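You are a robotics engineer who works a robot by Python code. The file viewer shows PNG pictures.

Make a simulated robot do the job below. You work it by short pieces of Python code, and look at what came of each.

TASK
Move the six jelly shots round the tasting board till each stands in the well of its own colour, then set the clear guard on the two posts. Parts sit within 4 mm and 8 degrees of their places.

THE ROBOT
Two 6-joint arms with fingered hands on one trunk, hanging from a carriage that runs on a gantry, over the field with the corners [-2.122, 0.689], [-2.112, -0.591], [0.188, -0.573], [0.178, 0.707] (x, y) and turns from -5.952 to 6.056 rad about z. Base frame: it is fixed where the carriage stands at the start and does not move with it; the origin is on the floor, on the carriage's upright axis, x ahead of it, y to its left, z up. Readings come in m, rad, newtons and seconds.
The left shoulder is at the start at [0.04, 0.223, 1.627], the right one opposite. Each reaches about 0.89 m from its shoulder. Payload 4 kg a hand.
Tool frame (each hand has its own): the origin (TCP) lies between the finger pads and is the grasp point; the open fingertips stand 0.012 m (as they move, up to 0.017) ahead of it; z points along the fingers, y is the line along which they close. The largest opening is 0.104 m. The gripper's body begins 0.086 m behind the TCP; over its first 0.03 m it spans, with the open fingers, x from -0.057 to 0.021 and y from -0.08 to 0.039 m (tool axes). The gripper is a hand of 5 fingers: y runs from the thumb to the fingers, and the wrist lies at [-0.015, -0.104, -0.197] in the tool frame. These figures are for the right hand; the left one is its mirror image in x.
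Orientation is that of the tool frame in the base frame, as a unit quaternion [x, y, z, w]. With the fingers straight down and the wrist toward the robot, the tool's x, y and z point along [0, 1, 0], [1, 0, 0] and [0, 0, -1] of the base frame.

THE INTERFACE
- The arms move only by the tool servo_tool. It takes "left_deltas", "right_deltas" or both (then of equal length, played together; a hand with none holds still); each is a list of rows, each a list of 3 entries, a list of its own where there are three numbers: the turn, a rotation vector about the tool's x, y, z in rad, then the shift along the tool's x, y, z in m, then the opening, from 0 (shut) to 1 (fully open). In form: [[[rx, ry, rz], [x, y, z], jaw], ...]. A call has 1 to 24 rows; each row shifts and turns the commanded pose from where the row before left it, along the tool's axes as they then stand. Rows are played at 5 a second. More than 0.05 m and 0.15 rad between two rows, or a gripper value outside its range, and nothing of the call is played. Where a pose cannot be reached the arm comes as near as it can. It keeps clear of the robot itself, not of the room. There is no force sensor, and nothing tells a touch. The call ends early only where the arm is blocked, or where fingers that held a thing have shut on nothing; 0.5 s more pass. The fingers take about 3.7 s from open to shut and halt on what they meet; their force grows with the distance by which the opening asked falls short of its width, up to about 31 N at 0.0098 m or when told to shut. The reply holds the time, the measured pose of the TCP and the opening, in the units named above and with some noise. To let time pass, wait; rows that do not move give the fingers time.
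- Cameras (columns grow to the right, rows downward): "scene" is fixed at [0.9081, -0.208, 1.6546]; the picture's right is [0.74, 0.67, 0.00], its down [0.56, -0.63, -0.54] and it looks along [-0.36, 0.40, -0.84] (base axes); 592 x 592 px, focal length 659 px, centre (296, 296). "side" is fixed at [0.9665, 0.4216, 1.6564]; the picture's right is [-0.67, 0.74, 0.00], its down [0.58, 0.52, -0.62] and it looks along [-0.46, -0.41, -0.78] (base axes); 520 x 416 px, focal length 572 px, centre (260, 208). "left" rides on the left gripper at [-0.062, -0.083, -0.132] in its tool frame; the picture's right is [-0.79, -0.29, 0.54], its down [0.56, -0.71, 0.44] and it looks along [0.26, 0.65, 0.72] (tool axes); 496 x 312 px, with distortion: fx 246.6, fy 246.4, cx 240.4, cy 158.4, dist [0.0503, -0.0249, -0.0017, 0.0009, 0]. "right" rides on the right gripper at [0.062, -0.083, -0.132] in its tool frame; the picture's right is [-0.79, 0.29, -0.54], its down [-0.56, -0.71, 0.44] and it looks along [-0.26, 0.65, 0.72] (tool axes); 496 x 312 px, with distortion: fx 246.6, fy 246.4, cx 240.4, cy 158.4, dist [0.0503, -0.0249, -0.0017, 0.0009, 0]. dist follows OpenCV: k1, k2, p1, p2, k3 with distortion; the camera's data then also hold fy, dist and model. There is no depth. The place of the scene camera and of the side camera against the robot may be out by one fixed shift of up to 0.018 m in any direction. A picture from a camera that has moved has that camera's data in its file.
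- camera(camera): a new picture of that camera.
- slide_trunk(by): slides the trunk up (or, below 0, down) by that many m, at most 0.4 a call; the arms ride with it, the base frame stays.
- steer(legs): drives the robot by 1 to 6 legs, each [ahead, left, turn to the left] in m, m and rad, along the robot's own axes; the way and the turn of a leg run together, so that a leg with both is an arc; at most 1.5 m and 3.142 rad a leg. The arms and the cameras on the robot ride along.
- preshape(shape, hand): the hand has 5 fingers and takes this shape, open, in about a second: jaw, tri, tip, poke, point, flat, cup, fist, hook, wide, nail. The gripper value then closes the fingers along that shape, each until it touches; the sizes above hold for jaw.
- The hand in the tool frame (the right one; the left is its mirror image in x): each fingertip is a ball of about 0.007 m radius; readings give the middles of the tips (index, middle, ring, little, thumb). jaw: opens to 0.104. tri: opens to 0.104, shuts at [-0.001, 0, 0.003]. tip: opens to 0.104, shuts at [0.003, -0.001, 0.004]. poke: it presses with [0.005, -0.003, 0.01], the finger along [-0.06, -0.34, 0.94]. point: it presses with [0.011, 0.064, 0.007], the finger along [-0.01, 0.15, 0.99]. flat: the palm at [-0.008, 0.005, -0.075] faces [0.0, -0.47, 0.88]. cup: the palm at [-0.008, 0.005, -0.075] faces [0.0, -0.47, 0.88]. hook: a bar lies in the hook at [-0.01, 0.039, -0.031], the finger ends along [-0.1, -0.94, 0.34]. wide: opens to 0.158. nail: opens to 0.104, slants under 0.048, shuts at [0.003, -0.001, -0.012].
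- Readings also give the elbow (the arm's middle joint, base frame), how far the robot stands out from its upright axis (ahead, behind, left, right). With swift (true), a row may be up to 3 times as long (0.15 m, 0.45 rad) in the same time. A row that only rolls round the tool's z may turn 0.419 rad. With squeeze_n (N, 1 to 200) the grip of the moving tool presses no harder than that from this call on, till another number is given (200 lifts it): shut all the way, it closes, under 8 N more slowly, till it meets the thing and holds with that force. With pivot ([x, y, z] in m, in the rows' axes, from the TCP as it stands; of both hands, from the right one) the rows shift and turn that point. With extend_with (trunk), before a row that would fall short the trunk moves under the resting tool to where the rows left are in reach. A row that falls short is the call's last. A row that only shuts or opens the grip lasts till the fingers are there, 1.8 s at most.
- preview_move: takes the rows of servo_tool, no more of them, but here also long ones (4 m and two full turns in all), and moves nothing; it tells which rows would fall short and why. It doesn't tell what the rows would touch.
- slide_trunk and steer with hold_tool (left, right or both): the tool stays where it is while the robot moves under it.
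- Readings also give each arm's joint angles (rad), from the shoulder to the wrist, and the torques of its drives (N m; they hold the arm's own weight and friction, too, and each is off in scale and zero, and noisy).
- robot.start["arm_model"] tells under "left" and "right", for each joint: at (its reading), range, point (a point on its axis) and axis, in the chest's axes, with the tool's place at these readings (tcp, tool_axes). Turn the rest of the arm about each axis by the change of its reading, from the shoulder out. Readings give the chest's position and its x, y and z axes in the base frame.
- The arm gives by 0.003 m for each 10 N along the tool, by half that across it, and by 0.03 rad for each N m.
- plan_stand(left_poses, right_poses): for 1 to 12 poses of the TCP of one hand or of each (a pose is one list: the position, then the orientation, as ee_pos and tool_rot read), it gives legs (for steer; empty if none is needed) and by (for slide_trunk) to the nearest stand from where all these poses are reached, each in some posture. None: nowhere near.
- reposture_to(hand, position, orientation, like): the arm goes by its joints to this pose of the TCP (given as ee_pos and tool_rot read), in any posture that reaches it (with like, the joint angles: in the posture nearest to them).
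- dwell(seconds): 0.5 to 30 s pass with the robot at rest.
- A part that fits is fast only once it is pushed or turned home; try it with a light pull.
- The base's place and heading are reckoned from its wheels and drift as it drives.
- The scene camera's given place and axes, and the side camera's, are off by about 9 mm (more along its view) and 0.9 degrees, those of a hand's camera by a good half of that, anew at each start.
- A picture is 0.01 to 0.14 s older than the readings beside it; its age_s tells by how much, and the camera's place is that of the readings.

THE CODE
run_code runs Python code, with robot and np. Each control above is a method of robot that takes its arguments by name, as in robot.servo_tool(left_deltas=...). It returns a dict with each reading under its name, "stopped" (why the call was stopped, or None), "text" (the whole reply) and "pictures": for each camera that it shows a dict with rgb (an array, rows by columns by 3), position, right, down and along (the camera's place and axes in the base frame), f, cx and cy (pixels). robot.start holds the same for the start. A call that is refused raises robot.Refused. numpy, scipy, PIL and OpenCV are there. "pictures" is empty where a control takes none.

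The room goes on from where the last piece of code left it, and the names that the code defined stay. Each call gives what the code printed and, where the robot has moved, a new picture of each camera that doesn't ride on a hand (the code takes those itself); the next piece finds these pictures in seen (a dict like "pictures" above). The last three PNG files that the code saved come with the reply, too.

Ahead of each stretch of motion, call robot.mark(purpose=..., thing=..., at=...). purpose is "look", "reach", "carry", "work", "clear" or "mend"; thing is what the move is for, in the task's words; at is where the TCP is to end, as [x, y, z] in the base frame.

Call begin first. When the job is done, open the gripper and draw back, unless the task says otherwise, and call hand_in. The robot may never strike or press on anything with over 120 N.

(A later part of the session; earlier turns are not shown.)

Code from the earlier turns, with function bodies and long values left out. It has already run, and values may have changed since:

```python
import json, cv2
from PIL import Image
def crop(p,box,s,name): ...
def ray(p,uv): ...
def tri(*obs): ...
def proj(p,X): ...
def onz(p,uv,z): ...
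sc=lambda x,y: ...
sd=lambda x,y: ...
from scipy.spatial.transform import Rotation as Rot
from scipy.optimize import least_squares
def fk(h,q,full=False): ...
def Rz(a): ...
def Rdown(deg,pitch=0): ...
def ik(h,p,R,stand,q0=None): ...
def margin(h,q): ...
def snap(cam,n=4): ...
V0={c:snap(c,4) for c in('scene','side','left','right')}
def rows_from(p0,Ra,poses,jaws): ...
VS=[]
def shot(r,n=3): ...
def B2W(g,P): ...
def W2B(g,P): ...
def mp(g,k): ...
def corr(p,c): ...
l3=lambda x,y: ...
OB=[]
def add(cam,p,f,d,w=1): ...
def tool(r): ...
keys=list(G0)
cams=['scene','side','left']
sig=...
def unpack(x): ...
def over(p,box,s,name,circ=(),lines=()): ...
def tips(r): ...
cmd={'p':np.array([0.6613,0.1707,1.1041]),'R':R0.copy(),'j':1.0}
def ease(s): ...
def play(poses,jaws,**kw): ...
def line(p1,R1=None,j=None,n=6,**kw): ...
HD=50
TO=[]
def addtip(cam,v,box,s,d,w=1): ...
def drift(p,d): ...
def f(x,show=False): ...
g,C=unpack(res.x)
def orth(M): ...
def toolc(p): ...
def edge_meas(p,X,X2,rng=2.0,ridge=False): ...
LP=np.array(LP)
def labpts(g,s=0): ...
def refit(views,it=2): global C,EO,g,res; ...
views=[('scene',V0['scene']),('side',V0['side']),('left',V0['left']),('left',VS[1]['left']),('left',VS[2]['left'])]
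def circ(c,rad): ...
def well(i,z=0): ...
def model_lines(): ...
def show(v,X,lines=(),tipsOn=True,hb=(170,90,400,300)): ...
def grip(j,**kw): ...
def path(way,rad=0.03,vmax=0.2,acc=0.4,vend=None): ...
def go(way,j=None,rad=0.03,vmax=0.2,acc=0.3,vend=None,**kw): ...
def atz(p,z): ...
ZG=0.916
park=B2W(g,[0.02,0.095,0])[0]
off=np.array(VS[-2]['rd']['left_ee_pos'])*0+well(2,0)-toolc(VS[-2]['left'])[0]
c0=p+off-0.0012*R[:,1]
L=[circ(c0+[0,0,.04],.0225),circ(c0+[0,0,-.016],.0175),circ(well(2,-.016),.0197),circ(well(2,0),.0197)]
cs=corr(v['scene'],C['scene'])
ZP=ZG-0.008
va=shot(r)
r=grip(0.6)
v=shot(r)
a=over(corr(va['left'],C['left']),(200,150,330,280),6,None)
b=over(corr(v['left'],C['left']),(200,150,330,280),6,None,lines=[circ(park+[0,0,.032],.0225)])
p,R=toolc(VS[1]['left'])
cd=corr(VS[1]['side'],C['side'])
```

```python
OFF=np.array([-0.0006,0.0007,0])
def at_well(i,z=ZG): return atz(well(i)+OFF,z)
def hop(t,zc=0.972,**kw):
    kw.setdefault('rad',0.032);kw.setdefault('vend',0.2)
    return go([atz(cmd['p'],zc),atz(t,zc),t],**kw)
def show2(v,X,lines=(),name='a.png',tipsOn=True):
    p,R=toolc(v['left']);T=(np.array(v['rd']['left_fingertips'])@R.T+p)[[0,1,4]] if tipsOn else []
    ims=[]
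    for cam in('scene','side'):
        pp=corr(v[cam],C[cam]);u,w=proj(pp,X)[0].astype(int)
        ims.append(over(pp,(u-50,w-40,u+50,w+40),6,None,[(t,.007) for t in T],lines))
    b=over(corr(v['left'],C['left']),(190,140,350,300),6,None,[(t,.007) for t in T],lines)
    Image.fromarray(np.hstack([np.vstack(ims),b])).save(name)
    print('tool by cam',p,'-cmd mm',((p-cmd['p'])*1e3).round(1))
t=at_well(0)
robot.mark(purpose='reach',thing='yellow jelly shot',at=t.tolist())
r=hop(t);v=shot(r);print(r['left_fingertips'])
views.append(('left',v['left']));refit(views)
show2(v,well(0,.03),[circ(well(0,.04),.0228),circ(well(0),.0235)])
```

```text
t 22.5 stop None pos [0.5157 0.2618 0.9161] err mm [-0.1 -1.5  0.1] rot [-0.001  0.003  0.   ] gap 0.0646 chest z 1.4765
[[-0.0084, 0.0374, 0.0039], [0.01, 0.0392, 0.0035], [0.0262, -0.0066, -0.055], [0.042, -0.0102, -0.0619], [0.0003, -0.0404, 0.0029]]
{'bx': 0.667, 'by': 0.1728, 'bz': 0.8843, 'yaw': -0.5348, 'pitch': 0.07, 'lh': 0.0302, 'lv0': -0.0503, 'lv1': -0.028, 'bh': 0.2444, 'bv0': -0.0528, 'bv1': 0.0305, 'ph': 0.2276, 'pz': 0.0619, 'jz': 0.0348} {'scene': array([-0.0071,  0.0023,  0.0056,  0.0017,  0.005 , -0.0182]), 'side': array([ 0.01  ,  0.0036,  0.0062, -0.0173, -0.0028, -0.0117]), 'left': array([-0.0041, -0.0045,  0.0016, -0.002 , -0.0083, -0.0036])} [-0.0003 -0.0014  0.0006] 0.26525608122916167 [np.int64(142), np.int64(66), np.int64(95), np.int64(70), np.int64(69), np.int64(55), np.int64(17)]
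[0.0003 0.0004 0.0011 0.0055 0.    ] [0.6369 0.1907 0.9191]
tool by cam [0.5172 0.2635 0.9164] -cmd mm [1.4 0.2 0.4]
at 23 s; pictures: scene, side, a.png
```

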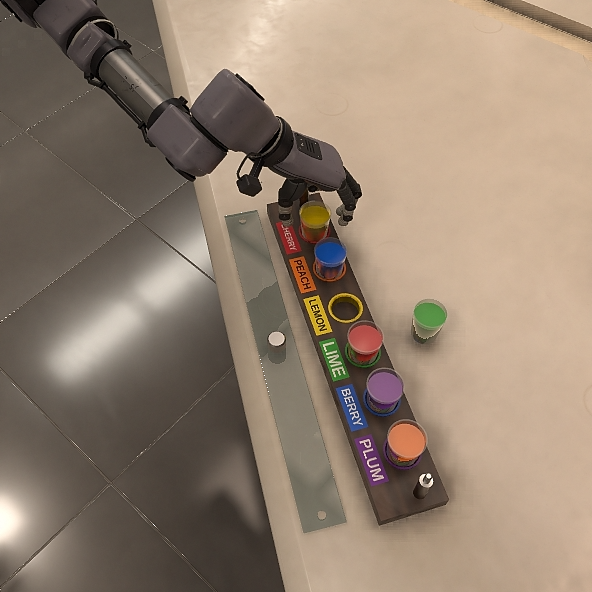

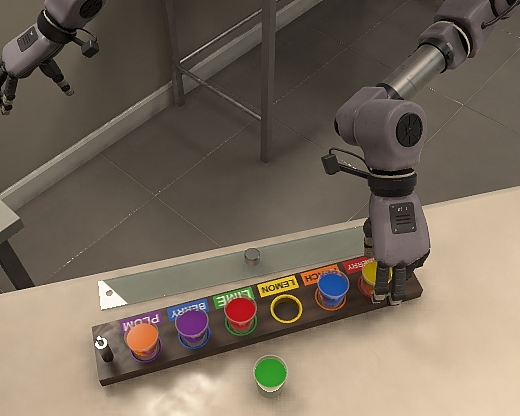

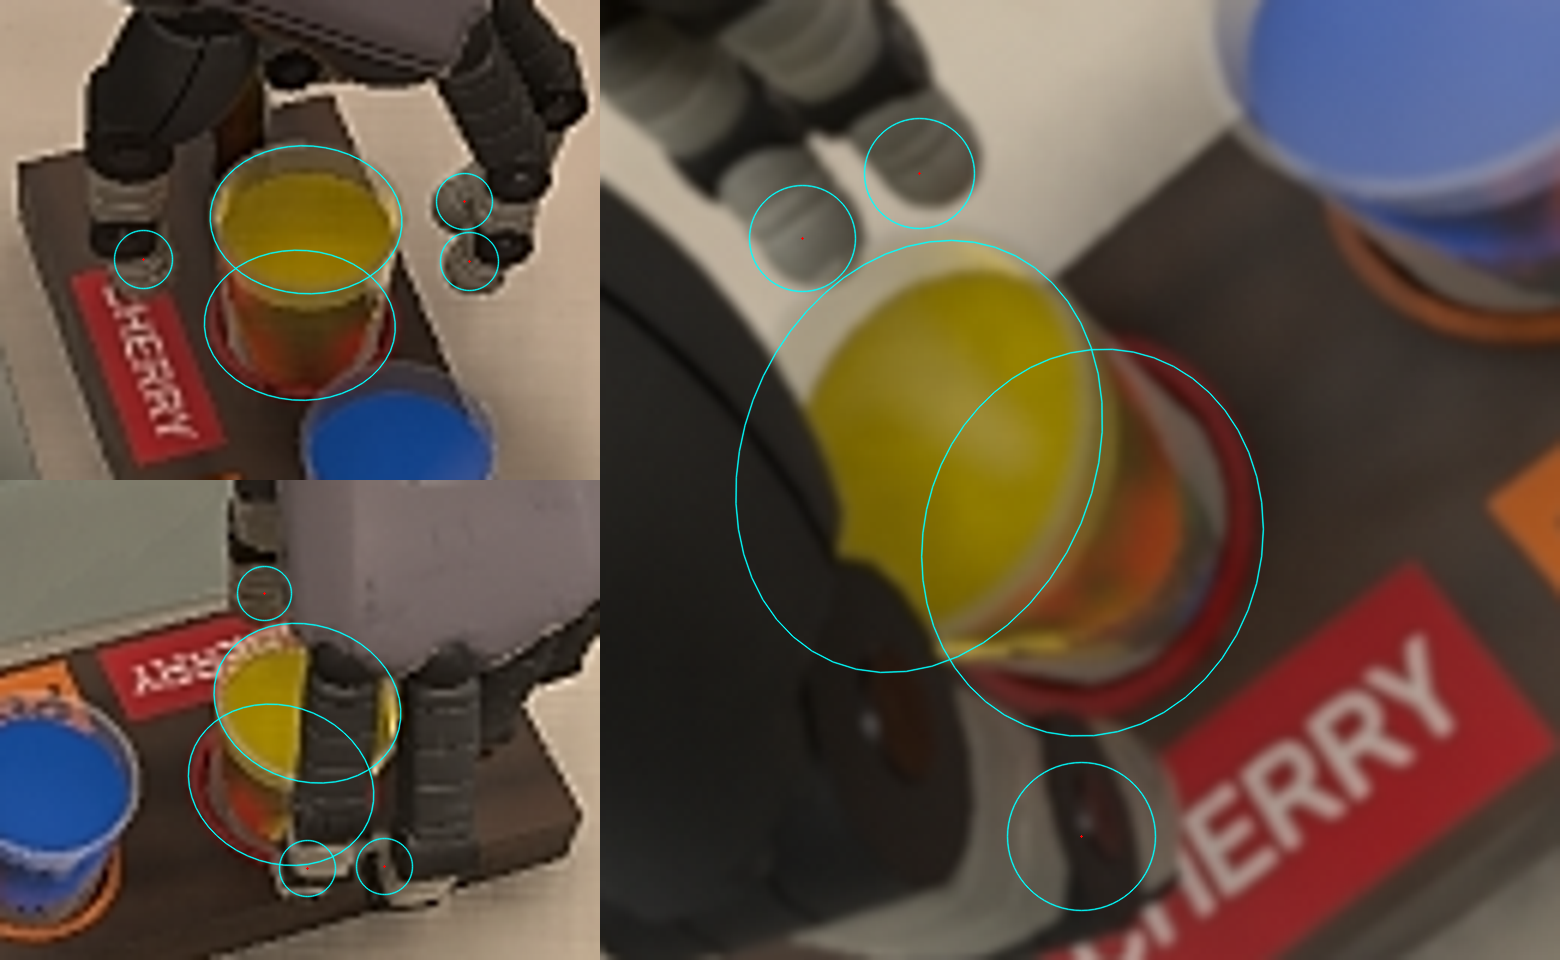

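```python
def shiftp(p,d):
    q=dict(p);M=Rot.from_rotvec(d[3:6]).as_matrix();t=toolc(p)[0]
    q['position']=M@(p['position']-t)+t+d[:3]
    for k in('right','down','along'): q[k]=M@p[k]
    return q
HM=np.zeros((312,496),np.uint8)
cv2.fillPoly(HM,[np.array([(0,120),(140,84),(180,92),(225,112),(262,165),(262,200),(250,225),(275,240),(292,262),(304,312),(0,312)],np.int32)],1)
def vis(uv): 
    u=np.clip(np.nan_to_num(uv),[0,0],[495,311]).astype(int);return HM[u[:,1],u[:,0]]==0
def pnp(p):
    d=np.zeros(6)
    for rng in(5,3,1.5):
        uv,n,ok=edge_meas(corr(shiftp(p,d),C['left']),labpts(g),labpts(g,1),rng);ok&=vis(uv)
        X=labpts(g)[ok]
        rr=least_squares(lambda d:np.r_[((proj(corr(shiftp(p,d),C['left']),X)-uv[ok])*n[ok]).sum(1)/.4,d/[.002,.002,.001,.002,.002,.002]],d,x_scale=.01,loss='cauchy');d=rr.x
    return d,int(ok.sum()),np.median(abs(rr.fun))
HV=[V0['left']]+[VS[i]['left'] for i in(1,2,3)]+[VS[-1]['left']]
addtip('left',VS[3],(170,90),5,{0:(378,384),1:(283,450)},.6)
u,w=proj(corr(VS[3]['scene'],C['scene']),well(2,.03))[0].astype(int)
C['left']=np.array([-0.0073,-0.0036,0.0035,-0.0035,0.0047,0.])
def refit2():
    global g,C,D,res2
    D=[pnp(p)[0] for p in HV]
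    nk=len(keys)
    x=np.r_[[g[k] for k in keys],np.concatenate([C[c] for c in cams]),np.concatenate(D)]
    def camof(cam,p,CC,DD):
        for i,h in enumerate(HV):
            if h is p: p=shiftp(p,DD[i]);break
        return corr(p,CC[cam])
    for _ in range(2):
        EO=[]
        for cam,p in [('scene',V0['scene']),('side',V0['side'])]+[('left',h) for h in HV]:
            uv,n,ok=edge_meas(camof(cam,p,C,D),labpts(g),labpts(g,1),1.5)
            if cam=='side': ok&=LP[:,2]>0
            if cam=='left': ok&=vis(uv)
            EO.append((cam,p,uv,n,ok))
        def f2(x):
            gg,CC=unpack(x);o=[];DD=x[nk+18:].reshape(-1,6);LPt=labpts(gg)
            cc={id(p):camof(cam,p,CC,DD) for cam,p,*_ in EO}
            for cam,p,k,uv,w in OB:
                if k[0]=='J': w=w*.4
                o.append(w*(proj(cc[id(p)],mp(gg,k))[0]-uv)/0.5)
            for cam,p,X,uv,w in TO: o.append(0.5*w*(proj(corr(p,CC[cam]),X)[0]-uv)/0.5)
            for cam,p,uv,n,ok in EO: o.append(((proj(cc[id(p)],LPt[ok])-uv[ok])*n[ok]).sum(1)/0.4)
            o=np.concatenate(o);o=np.sign(o)*np.sqrt(2*(np.sqrt(1+o*o)-1))
            sg=np.tile([.0006,.0006,.0006,.0015,.0015,.0015],(len(HV),1));sg[0]=[.003,.003,.001,.0015,.0015,.004]
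            return np.r_[o,np.concatenate([CC[c]/sig[c] for c in cams]),(DD/sg).ravel()]
        res2=least_squares(f2,x,x_scale=0.01,max_nfev=15);x=res2.x;g,C=unpack(x);D=x[nk+18:].reshape(-1,6)
    print({k:round(float(v),4) for k,v in g.items()},C,np.median(abs(res2.fun)),[int(e[4].sum()) for e in EO]);print(D)
refit2()
def rel(v,i):
    d,n,e=pnp(v['left']);p=toolc(v['left'])[0]+d[:3]
    print('TCP - well',i,'(tool axes) mm',(Rdown(HD).T@(p-well(i))*1e3).round(1),'true-cmd mm',((p-v['cmd'])*1e3).round(1),n,round(e,2));return p
VS[3]['cmd']=np.array([0.6352,0.1915,0.916]);VS[-1]['cmd']=cmd['p'].copy()
rel(VS[3],2);rel(VS[-1],0)
```

```text
{'bx': 0.6647, 'by': 0.173, 'bz': 0.8841, 'yaw': -0.5443, 'pitch': 0.0701, 'lh': 0.0302, 'lv0': -0.0507, 'lv1': -0.0283, 'bh': 0.2447, 'bv0': -0.0532, 'bv1': 0.0301, 'ph': 0.228, 'pz': 0.0616, 'jz': 0.0345} {'scene': array([-0.007 ,  0.001 ,  0.0064,  0.0024,  0.0033, -0.0066]), 'side': array([ 0.0082,  0.0071,  0.0056, -0.0113,  0.0028, -0.0032]), 'left': array([-0.0069, -0.0019,  0.0016,  0.0008,  0.0034,  0.0009])} 0.19889088018170734 [142, 66, 97, 70, 61, 47, 48]
[[ 0.0013 -0.0003 -0.0006  0.0005  0.0004  0.001 ]
 [ 0.0001 -0.0006 -0.0002 -0.0008 -0.0001 -0.0008]
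 [ 0.      0.0005  0.0005  0.0002  0.0002 -0.0008]
 [-0.0002 -0.0001 -0.0002 -0.     -0.0002  0.0015]
 [-0.0003  0.0001  0.0003  0.0001 -0.      0.0001]]
TCP - well 2 (tool axes) mm [ -0.8   1.3 -32.5] true-cmd mm [1.  0.1 0.6] 47 0.1
TCP - well 0 (tool axes) mm [ -1.7   1.2 -32.6] true-cmd mm [1.1 0.4 0.8] 48 0.14
at 23 s; pictures: none, as the robot has not moved
```

```python
def shot(r,n=3):
    v={c:snap(c,n) for c in('scene','side','left')};v['rd']=r;v['cmd']=cmd['p'].copy();VS.append(v);return v
r=grip(0,squeeze_n=8);print(r['left_fingertips']);va=shot(r)
assert 0.028<r['left_finger_gap']<0.04
OFF=Rdown(HD)@np.array([-0.001,0.0018,0])-[0.001,0.0002,0]
t=at_well(2)
robot.mark(purpose='carry',thing='yellow jelly shot',at=t.tolist())
r=hop(atz(t,ZG+0.02),0.99,rad=0.03);print(r['left_fingertips']);v=shot(r);p=rel(v,2)
dz=p[2]-0.9167
show2(v,well(2,.03),[circ(well(2,.04+dz),.0228),circ(well(2,-.014+dz),.016),circ(well(2),.0197)],tipsOn=False)
```

```text
t 24.6 stop None pos [0.5159 0.2621 0.9161] err mm [ 0.1 -1.2  0.1] rot [0.001 0.002 0.   ] gap 0.0355 chest z 1.4765
[[-0.008, 0.0218, 0.0048], [0.0094, 0.0216, 0.0035], [0.0261, -0.0071, -0.0604], [0.0421, -0.0102, -0.0659], [-0.0012, -0.0284, 0.0026]]
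t 27.4 stop None pos [0.6353 0.1899 0.9359] err mm [-0.3 -1.8 -0.1] rot [-0.001  0.003  0.   ] gap 0.0353 chest z 1.4765
[[-0.0066, 0.0216, 0.004], [0.0094, 0.0216, 0.0035], [0.0269, -0.0052, -0.0652], [0.043, -0.0085, -0.0699], [-0.0012, -0.0284, 0.0026]]
TCP - well 2 (tool axes) mm [ -1.8   1.  -52.8] true-cmd mm [ 1.1 -0.9  0.9] 51 0.09
tool by cam [0.6357 0.1915 0.9369] -cmd mm [ 0.1 -0.2  0.9]
at 27 s; pictures: scene, side, a.png
```

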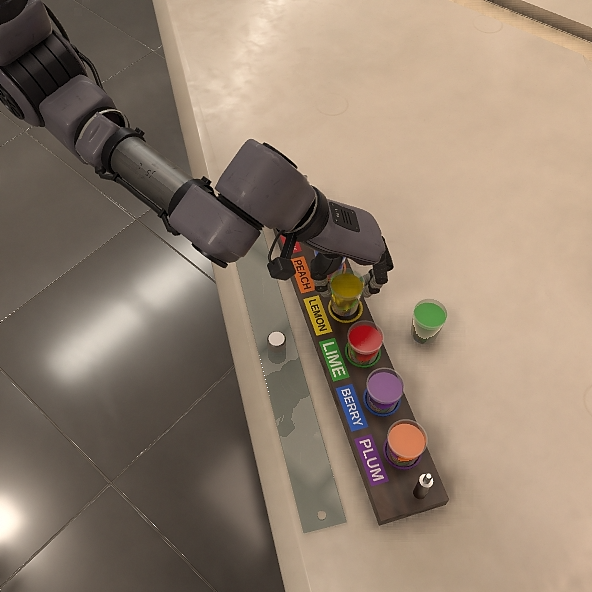

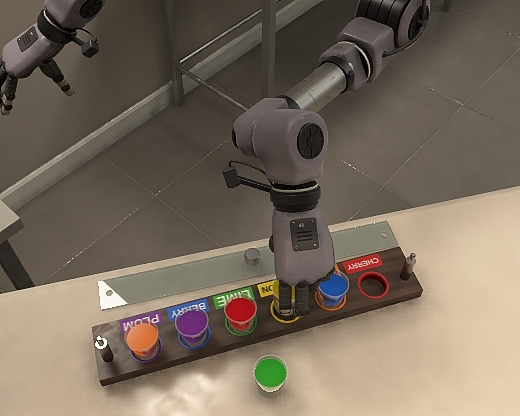

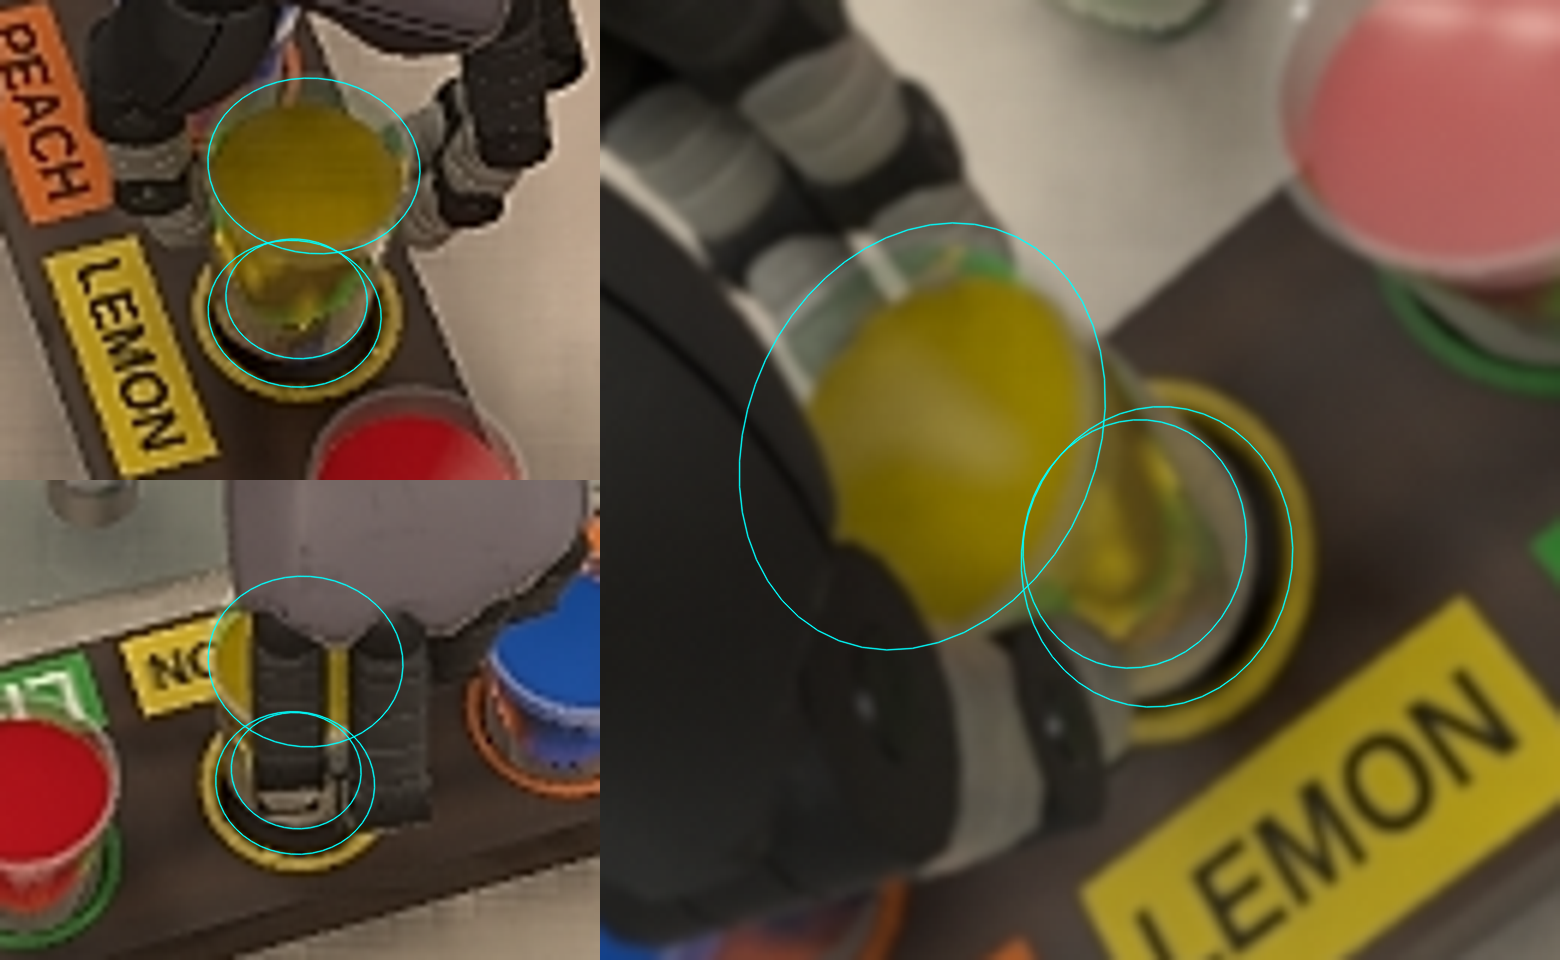

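```python
RT=Rdown(HD)
r=go([t+RT@[0.0008,0.0013,0]+[0,0,-0.0005]],vend=0.1);va=shot(r);rel(va,2)
show2(va,well(2,.03),[circ(well(2,.04),.0228),circ(well(2),.0235)],'a.png',False)
robot.mark(purpose='clear',thing='yellow jelly shot',at=atz(t,0.95).tolist())
r=grip(0.6)
OFF=RT@np.array([-0.0005,0.0025,0])-[0.001,0.0,0]
t=at_well(3)
robot.mark(purpose='reach',thing='red jelly shot',at=t.tolist())
r=hop(t,0.955,rad=0.028);v=shot(r);rel(v,3)
show2(v,well(3,.03),[circ(well(3,.04),.0228),circ(well(2,.04),.0228),circ(well(3),.0235)],'b.png')
```

```text
t 28.5 stop None pos [0.6357 0.193  0.9161] err mm [-0.2 -0.2  0.6] rot [-0.001  0.003  0.   ] gap 0.0335 chest z 1.4765
TCP - well 2 (tool axes) mm [ -0.3   2.5 -32.1] true-cmd mm [ 0.7 -0.4  0.8] 47 0.12
tool by cam [0.6361 0.1926 0.916 ] -cmd mm [ 0.2 -0.6  0.5]
t 30.0 stop None pos [0.6358 0.193  0.9165] err mm [-0.1 -0.2  1. ] rot [-0.001  0.003  0.   ] gap 0.0627 chest z 1.4765
t 32.2 stop None pos [0.6938 0.1561 0.9161] err mm [-1.8 -0.4  0.1] rot [-0.001  0.003  0.   ] gap 0.063 chest z 1.4765
TCP - well 3 (tool axes) mm [ -0.1   1.7 -32.2] true-cmd mm [ 0.2 -0.4  0.4] 47 0.17
tool by cam [0.6955 0.1565 0.9155] -cmd mm [-0.2  0.  -0.5]
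at 32 s; pictures: scene, side, a.png, b.png
```

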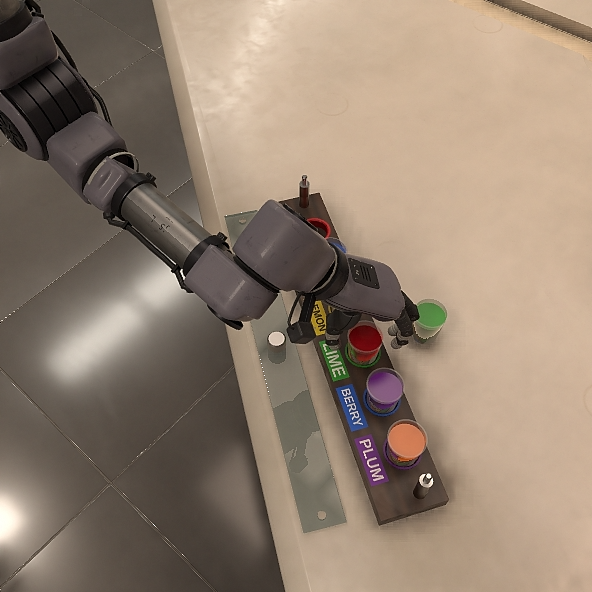

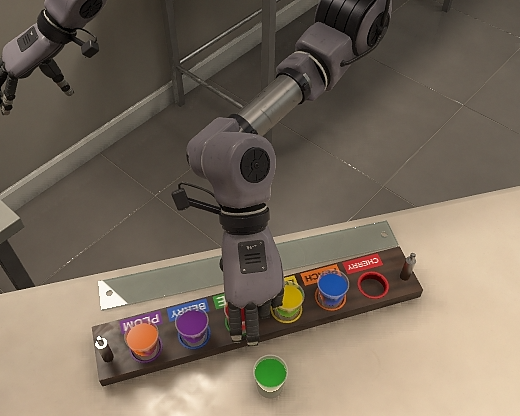

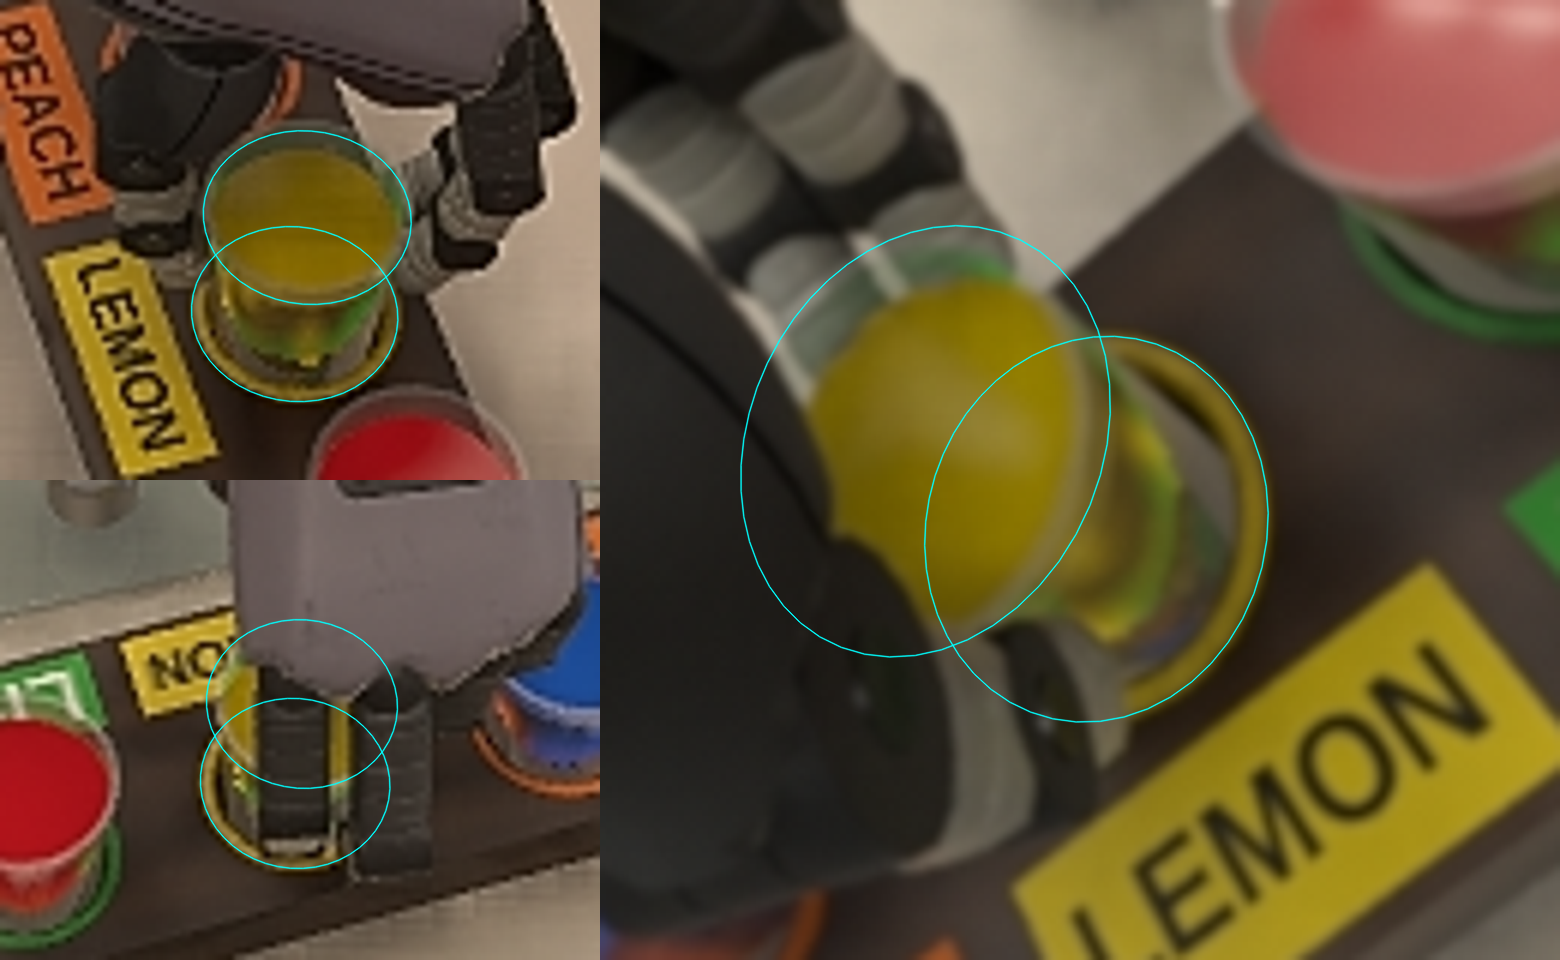

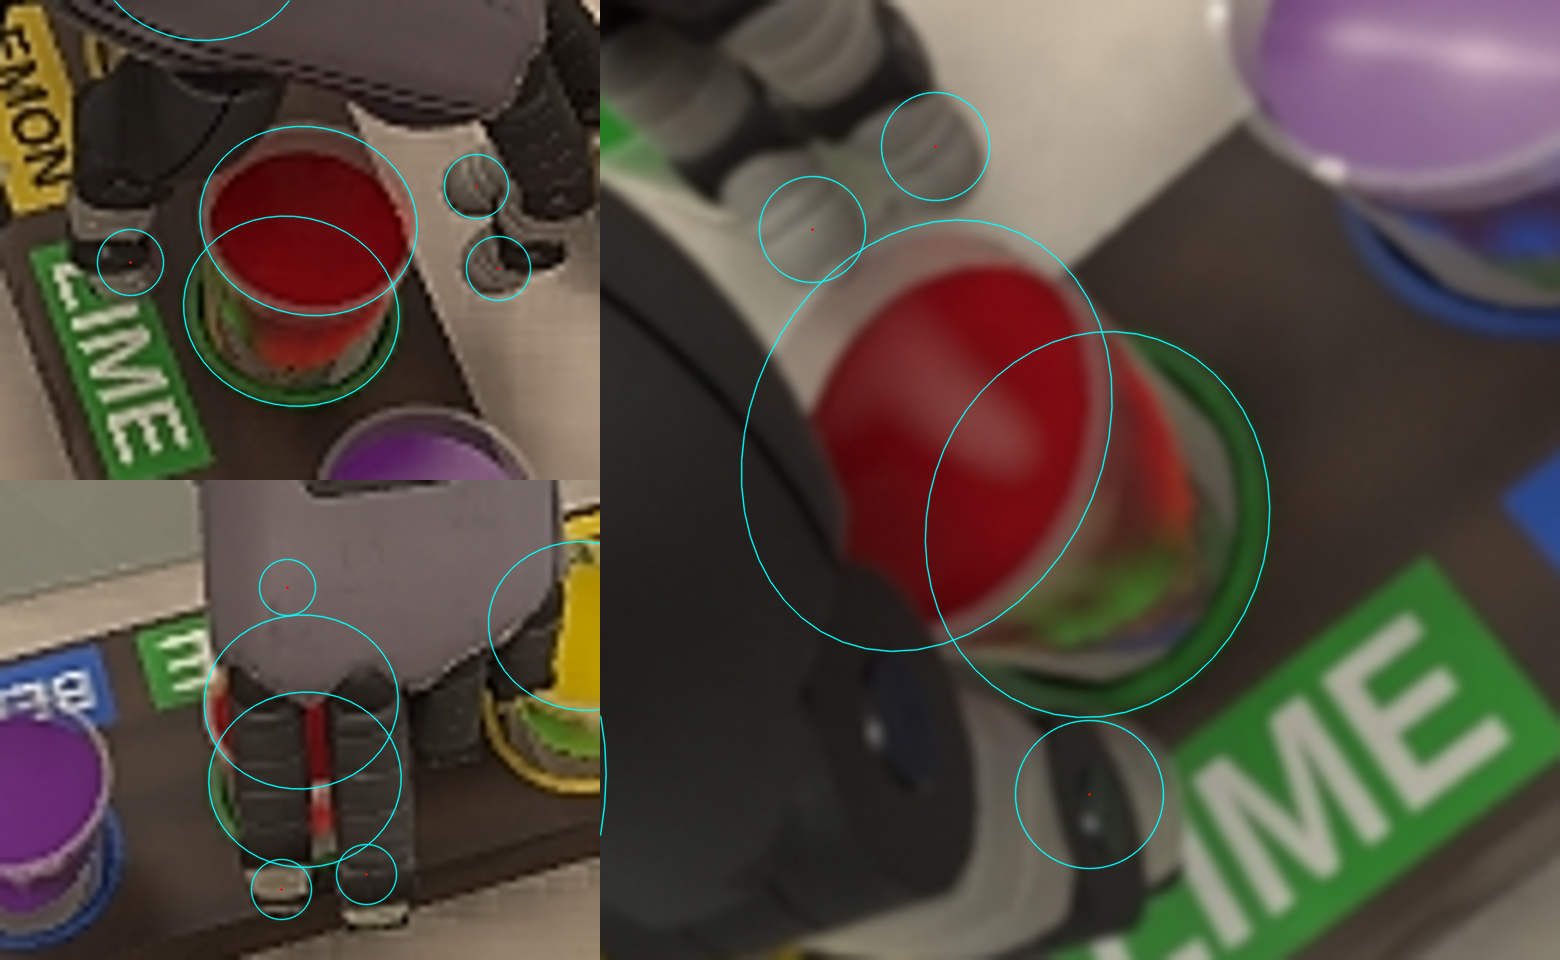

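```python
def carry(name,i,zc=0.992,extra=(0,0,0)):
    r=grip(0,squeeze_n=8);print(r['left_fingertips'])
    assert 0.028<r['left_finger_gap']<0.04
    t=at_well(i,ZG-0.0005)+extra
    robot.mark(purpose='carry',thing=name+' jelly shot',at=t.tolist())
    r=hop(t,zc,rad=0.032,vend=0.08);print(r['left_fingertips']);v=shot(r);rel(v,i)
    show2(v,well(i,.03),[circ(well(i,.04),.0228),circ(well(i),.0235)],'a.png',False)
    return v
v=carry('red',0)
def fitcircle(vs,c0,rad,fixz=None,rng=(3,1.5)):
    x=np.array(c0,float)
    for rg in rng:
        E=[]
        for p in vs:
            X=circ(x,rad);uv,n,ok=edge_meas(p,X[:-1],X[1:],rg);E.append((p,uv,n,ok))
        def ff(x):
            o=[((proj(p,circ(x,rad)[:-1])-uv)*n).sum(1)[ok]/.4 for p,uv,n,ok in E]
            if fixz is not None:o.append([(x[2]-fixz)/1e-4])
            return np.concatenate(o)
        x=least_squares(ff,x,x_scale=.01,loss='soft_l1').x
    return x
fx=lambda v:[corr(v[c],C[c]) for c in('scene','side')]
gp=fitcircle(fx(v),park+[0,0,.027],.0205);g0=fitcircle(fx(V0),well(2,.035),.0205)
print(gp,gp-park,g0-well(2),fitcircle(fx(v),well(2,.035),.0205)-well(2))
```

```text
t 34.1 stop None pos [0.6938 0.1562 0.916 ] err mm [-1.8 -0.3  0. ] rot [-0.001  0.003  0.   ] gap 0.0337 chest z 1.4765
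[[-0.0081, 0.0235, 0.0037], [0.0096, 0.0218, 0.0044], [0.0255, -0.007, -0.0599], [0.0417, -0.0088, -0.0655], [0.0009, -0.0271, 0.0033]]
t 38.0 stop None pos [0.5153 0.2647 0.9168] err mm [-0.5 -0.6  1.3] rot [-0.001  0.003  0.   ] gap 0.0337 chest z 1.4765
[[-0.0081, 0.0235, 0.0037], [0.0096, 0.0218, 0.0044], [0.0269, -0.0054, -0.0662], [0.0425, -0.0069, -0.0698], [-0.0003, -0.0279, 0.0026]]
TCP - well 0 (tool axes) mm [ -0.8   2.3 -32.6] true-cmd mm [ 1.1 -0.4  1.2] 47 0.19
tool by cam [0.5151 0.2644 0.9152] -cmd mm [-0.7 -0.9 -0.3]
[0.7329 0.2461 0.9114] [0.0008 0.0015 0.0273] [ 0.0008 -0.0016  0.0347] [-0.0004  0.0007  0.0325]
at 38 s; pictures: scene, side, a.png
```

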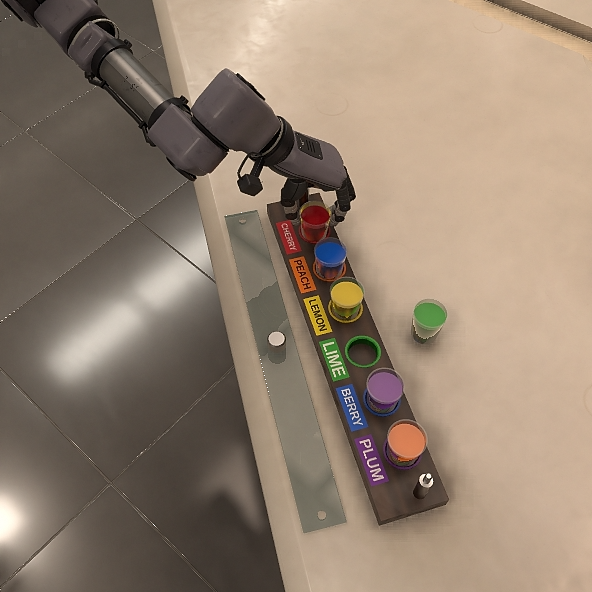

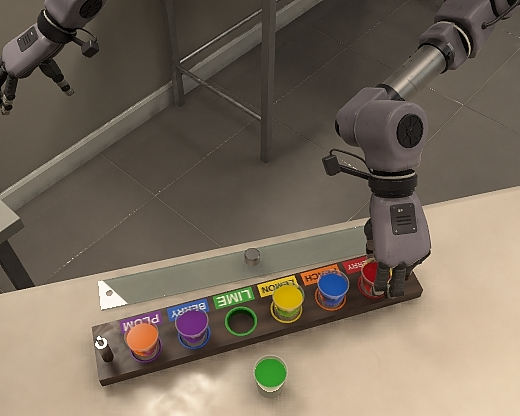

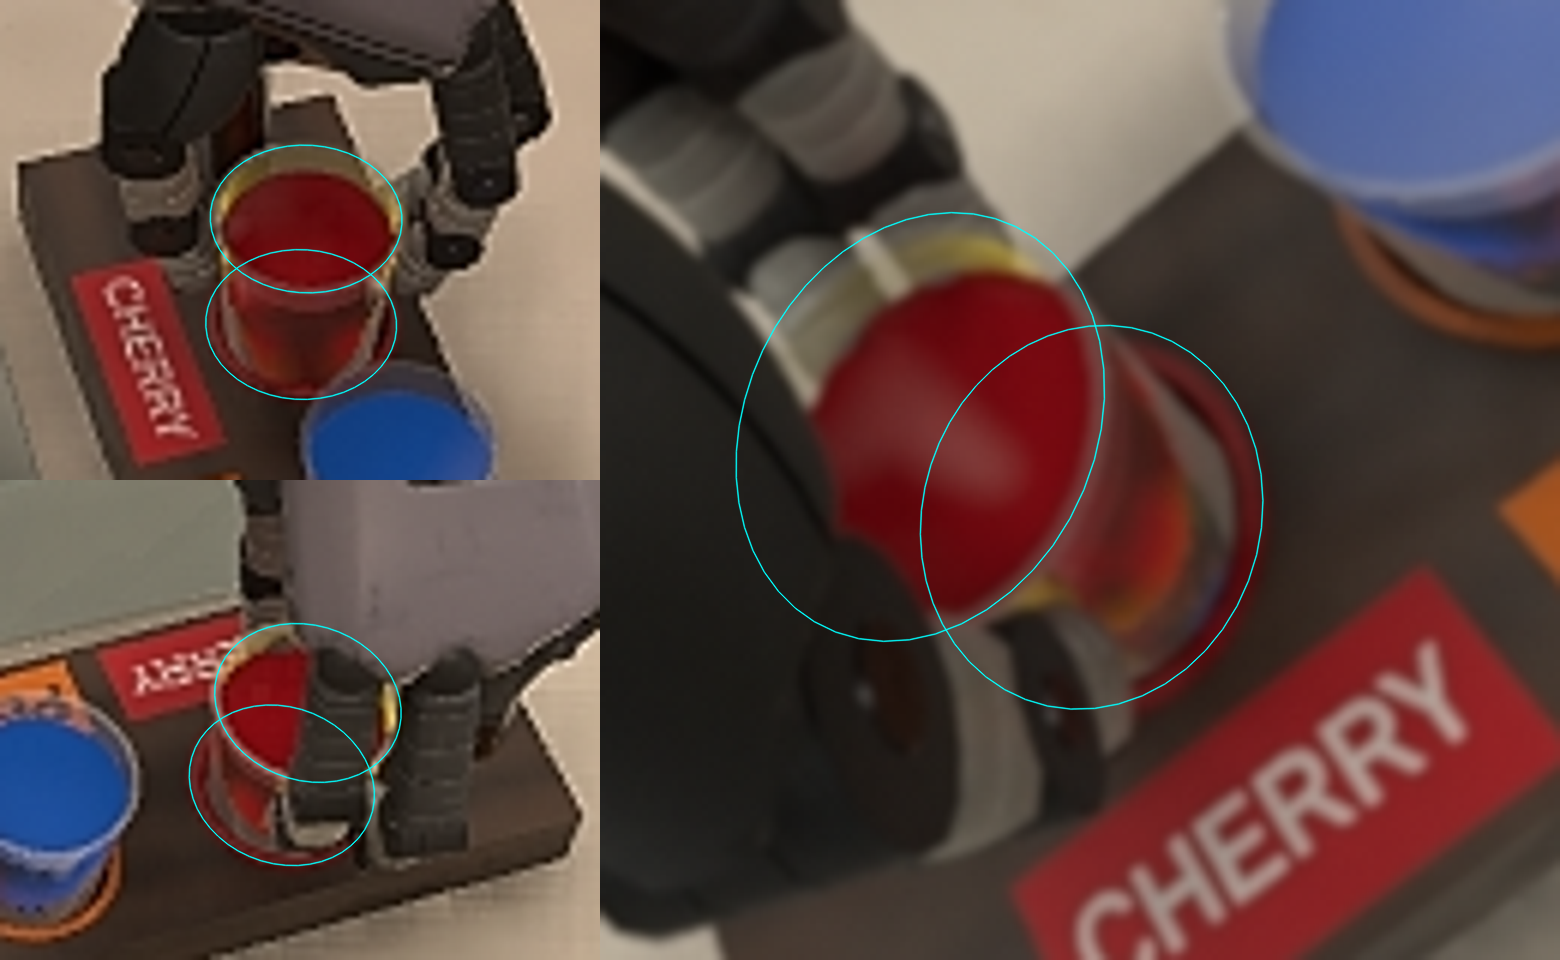

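```python
def release(name):
    robot.mark(purpose='clear',thing=name+' jelly shot',at=(cmd['p']+[0,0,.03]).tolist())
    r=grip(0.6);assert r['left_finger_gap']>0.057
release('red')
t=atz(park,ZP)+[0,0.0005,0]
robot.mark(purpose='reach',thing='green jelly shot',at=t.tolist())
r=hop(t,0.965);v=shot(r)
show2(v,gp,[circ(gp+[0,0,.0055],.0228)])
```

```text
t 39.5 stop None pos [0.5153 0.2647 0.917 ] err mm [-0.5 -0.6  1.5] rot [-0.001  0.003  0.   ] gap 0.0631 chest z 1.4765
t 42.4 stop None pos [0.7309 0.2446 0.9094] err mm [-1.2 -0.6  1.4] rot [-0.001  0.003  0.   ] gap 0.0635 chest z 1.4765
tool by cam [0.7321 0.2443 0.9087] -cmd mm [-0.1 -0.8  0.7]
at 42 s; pictures: scene, side, a.png
```

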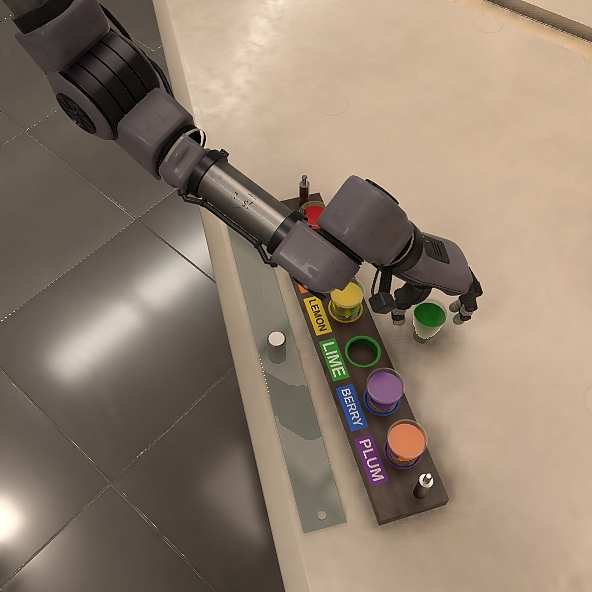

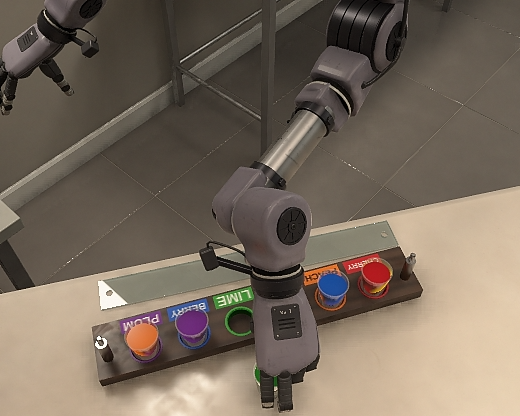

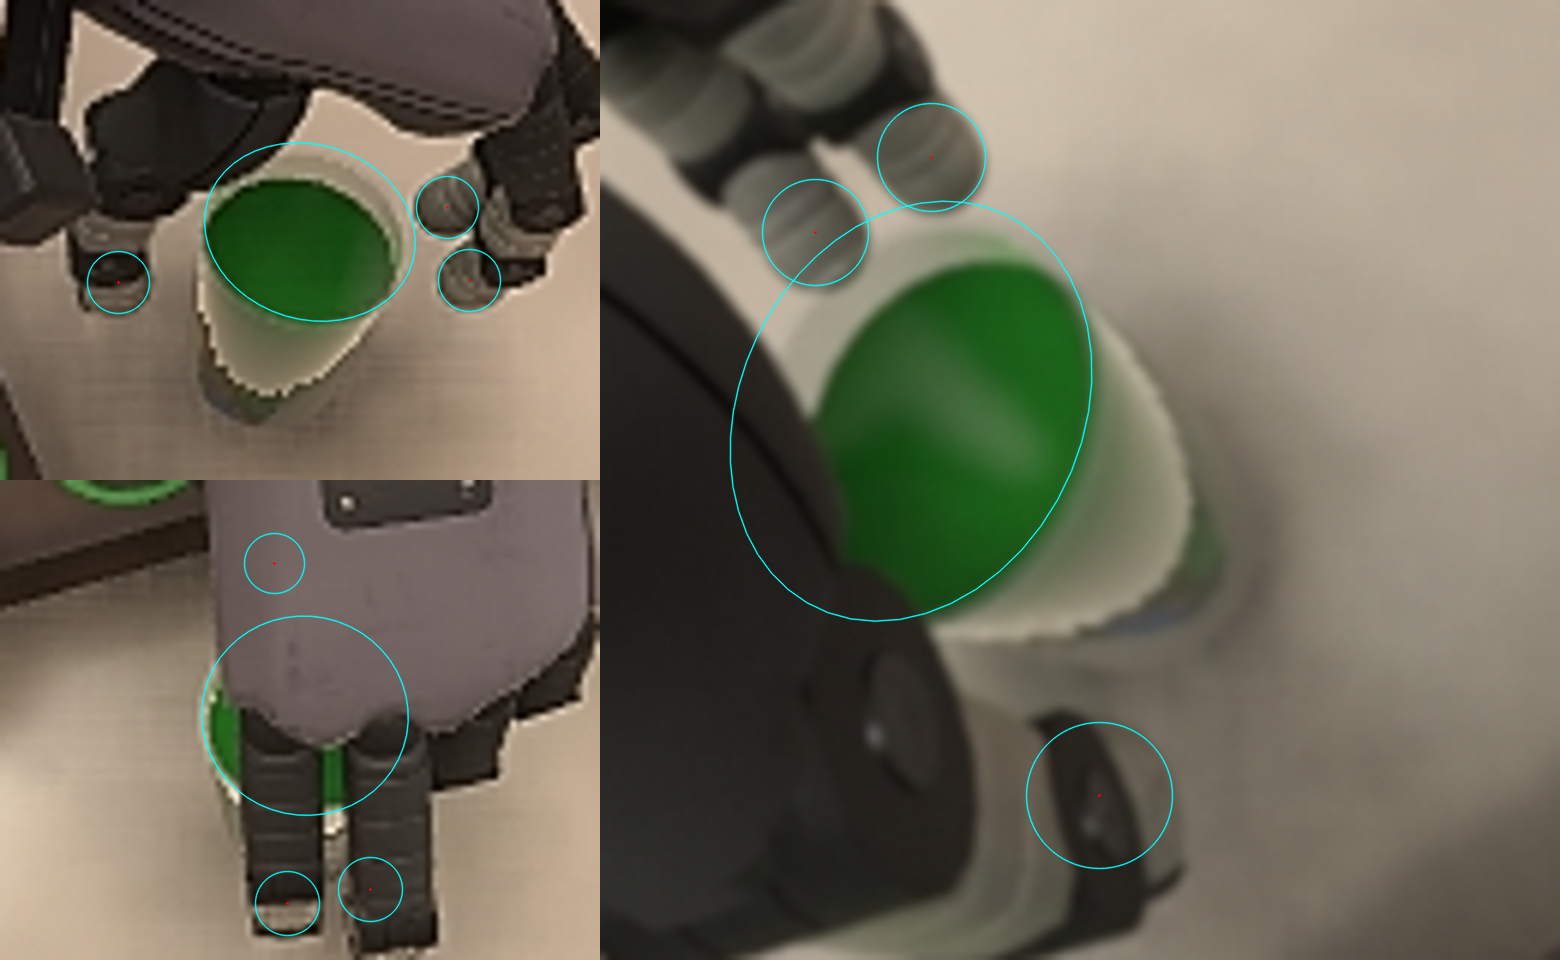

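```python
v=carry('green',3,0.965)
```

```text
t 44.5 stop None pos [0.731  0.2445 0.9094] err mm [-1.1 -0.7  1.4] rot [-0.001  0.003  0.   ] gap 0.0358 chest z 1.4765
[[-0.0086, 0.0229, 0.0035], [0.0101, 0.0222, 0.0044], [0.0256, -0.007, -0.0607], [0.0414, -0.0095, -0.0659], [0.0, -0.0298, 0.0027]]
t 47.2 stop None pos [0.6965 0.1566 0.9168] err mm [0.9 0.1 1.3] rot [0.001 0.002 0.   ] gap 0.0364 chest z 1.4766
[[-0.0086, 0.0229, 0.0035], [0.0101, 0.0222, 0.0044], [0.0265, -0.0045, -0.0651], [0.043, -0.0072, -0.0707], [0.0003, -0.0295, 0.0031]]
TCP - well 3 (tool axes) mm [ -1.1   2.5 -32.8] true-cmd mm [ 1.4 -0.4  1.4] 47 0.15
tool by cam [0.6983 0.1565 0.9167] -cmd mm [2.6 0.  1.2]
at 47 s; pictures: scene, side, a.png
```

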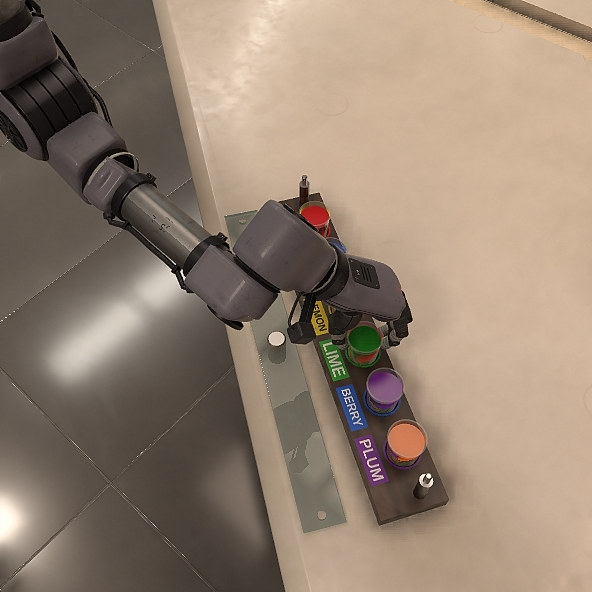

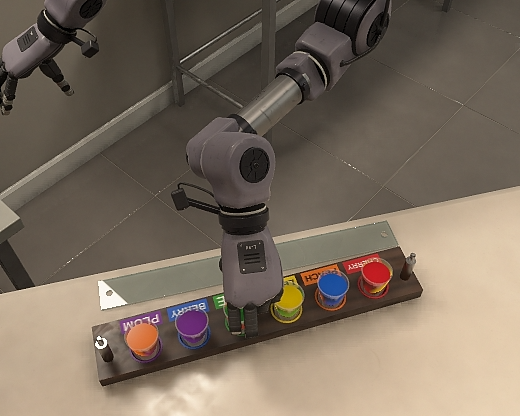

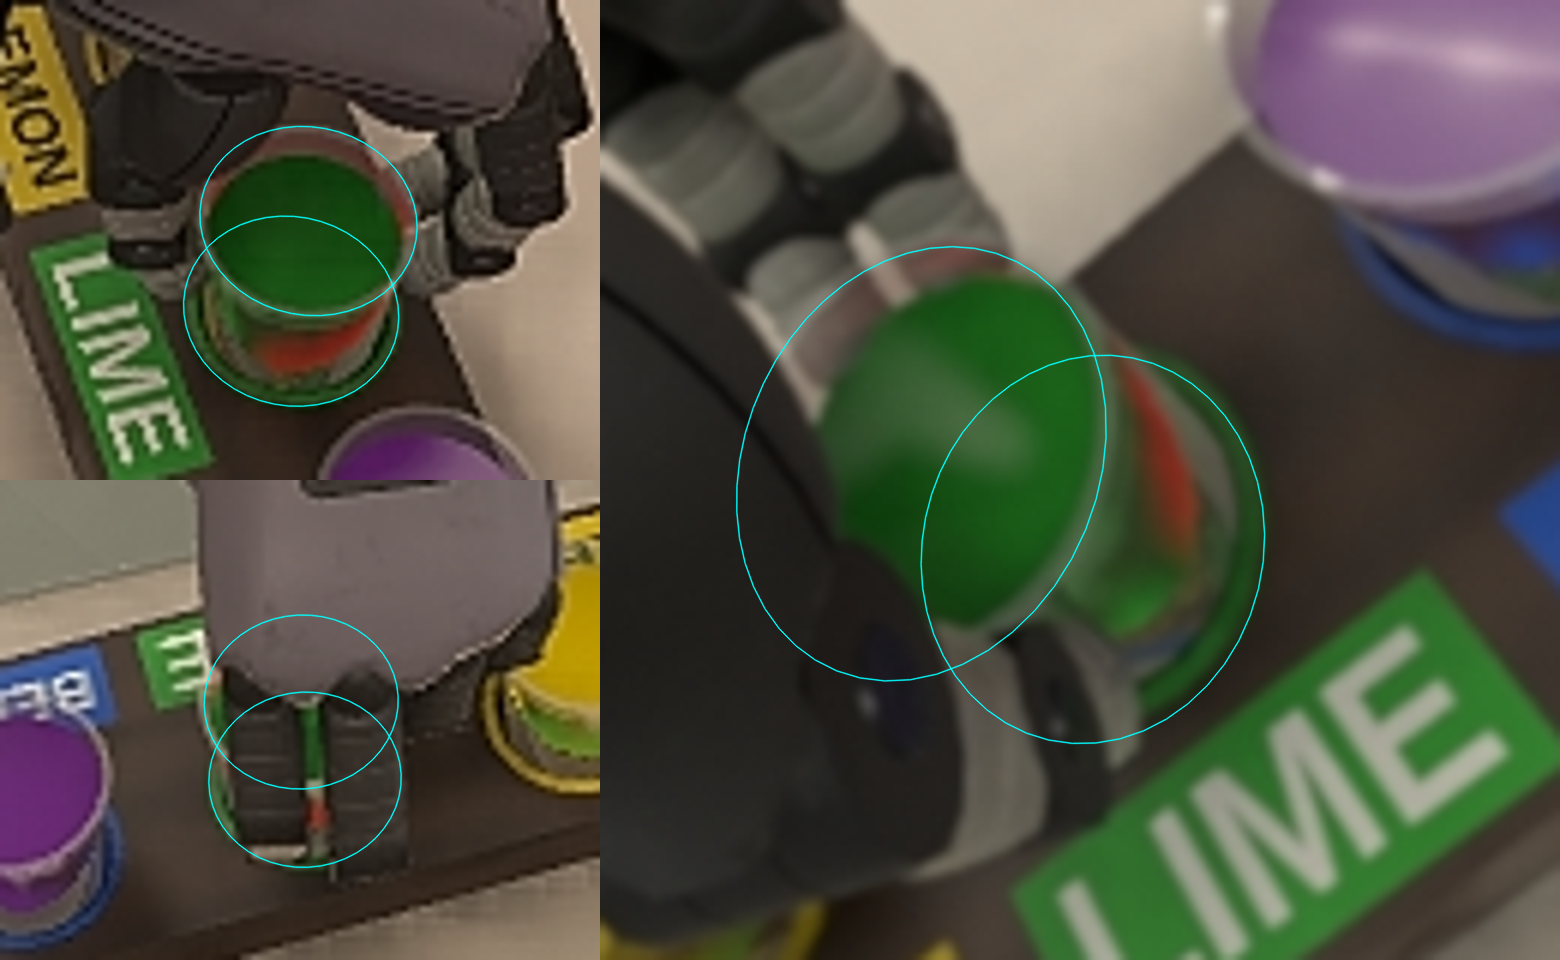

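```python
release('green')
t=at_well(4)
robot.mark(purpose='reach',thing='purple jelly shot',at=t.tolist())
r=hop(t,0.955,rad=0.028);v=shot(r);rel(v,4)
show2(v,well(4,.03),[circ(well(4,.04),.0228),circ(well(4),.0235)])
park2=B2W(g,[0.125,0.095,0])[0]
for p in (atz(park2,ZP),at_well(5),at_well(5,.99)): print(p,ik('left',p,RT,(0.1767,-0.2,0,1.4765)))
```

```text
t 48.7 stop None pos [0.6949 0.1555 0.9167] err mm [-0.7 -1.   1.2] rot [-0.001  0.003  0.   ] gap 0.0612 chest z 1.4765
t 50.7 stop None pos [0.7543 0.1196 0.9159] err mm [-1.3 -0.6 -0.1] rot [-0.001  0.003  0.   ] gap 0.0615 chest z 1.4765
TCP - well 4 (tool axes) mm [ -0.8   1.7 -32.6] true-cmd mm [ 0.8 -0.8  0.8] 37 0.13
tool by cam [0.7565 0.1206 0.9165] -cmd mm [0.9 0.4 0.5]
[0.8208 0.1896 0.908 ] (array([ 0.7413,  0.0733,  0.    ,  0.3281, -0.6484, -0.7182,  1.2563]), np.float64(1.079664282052576e-09))
[0.8155 0.0839 0.916 ] (array([ 0.6311, -0.0919,  0.    ,  0.5631, -0.7525, -0.9089,  1.3024]), np.float64(4.345970724907703e-12))
[0.8155 0.0839 0.99  ] (array([ 0.5671, -0.1129,  0.    ,  0.9349, -0.6562, -1.1519,  1.0799]), np.float64(9.131644745025361e-12))
at 51 s; pictures: scene, side, a.png
```

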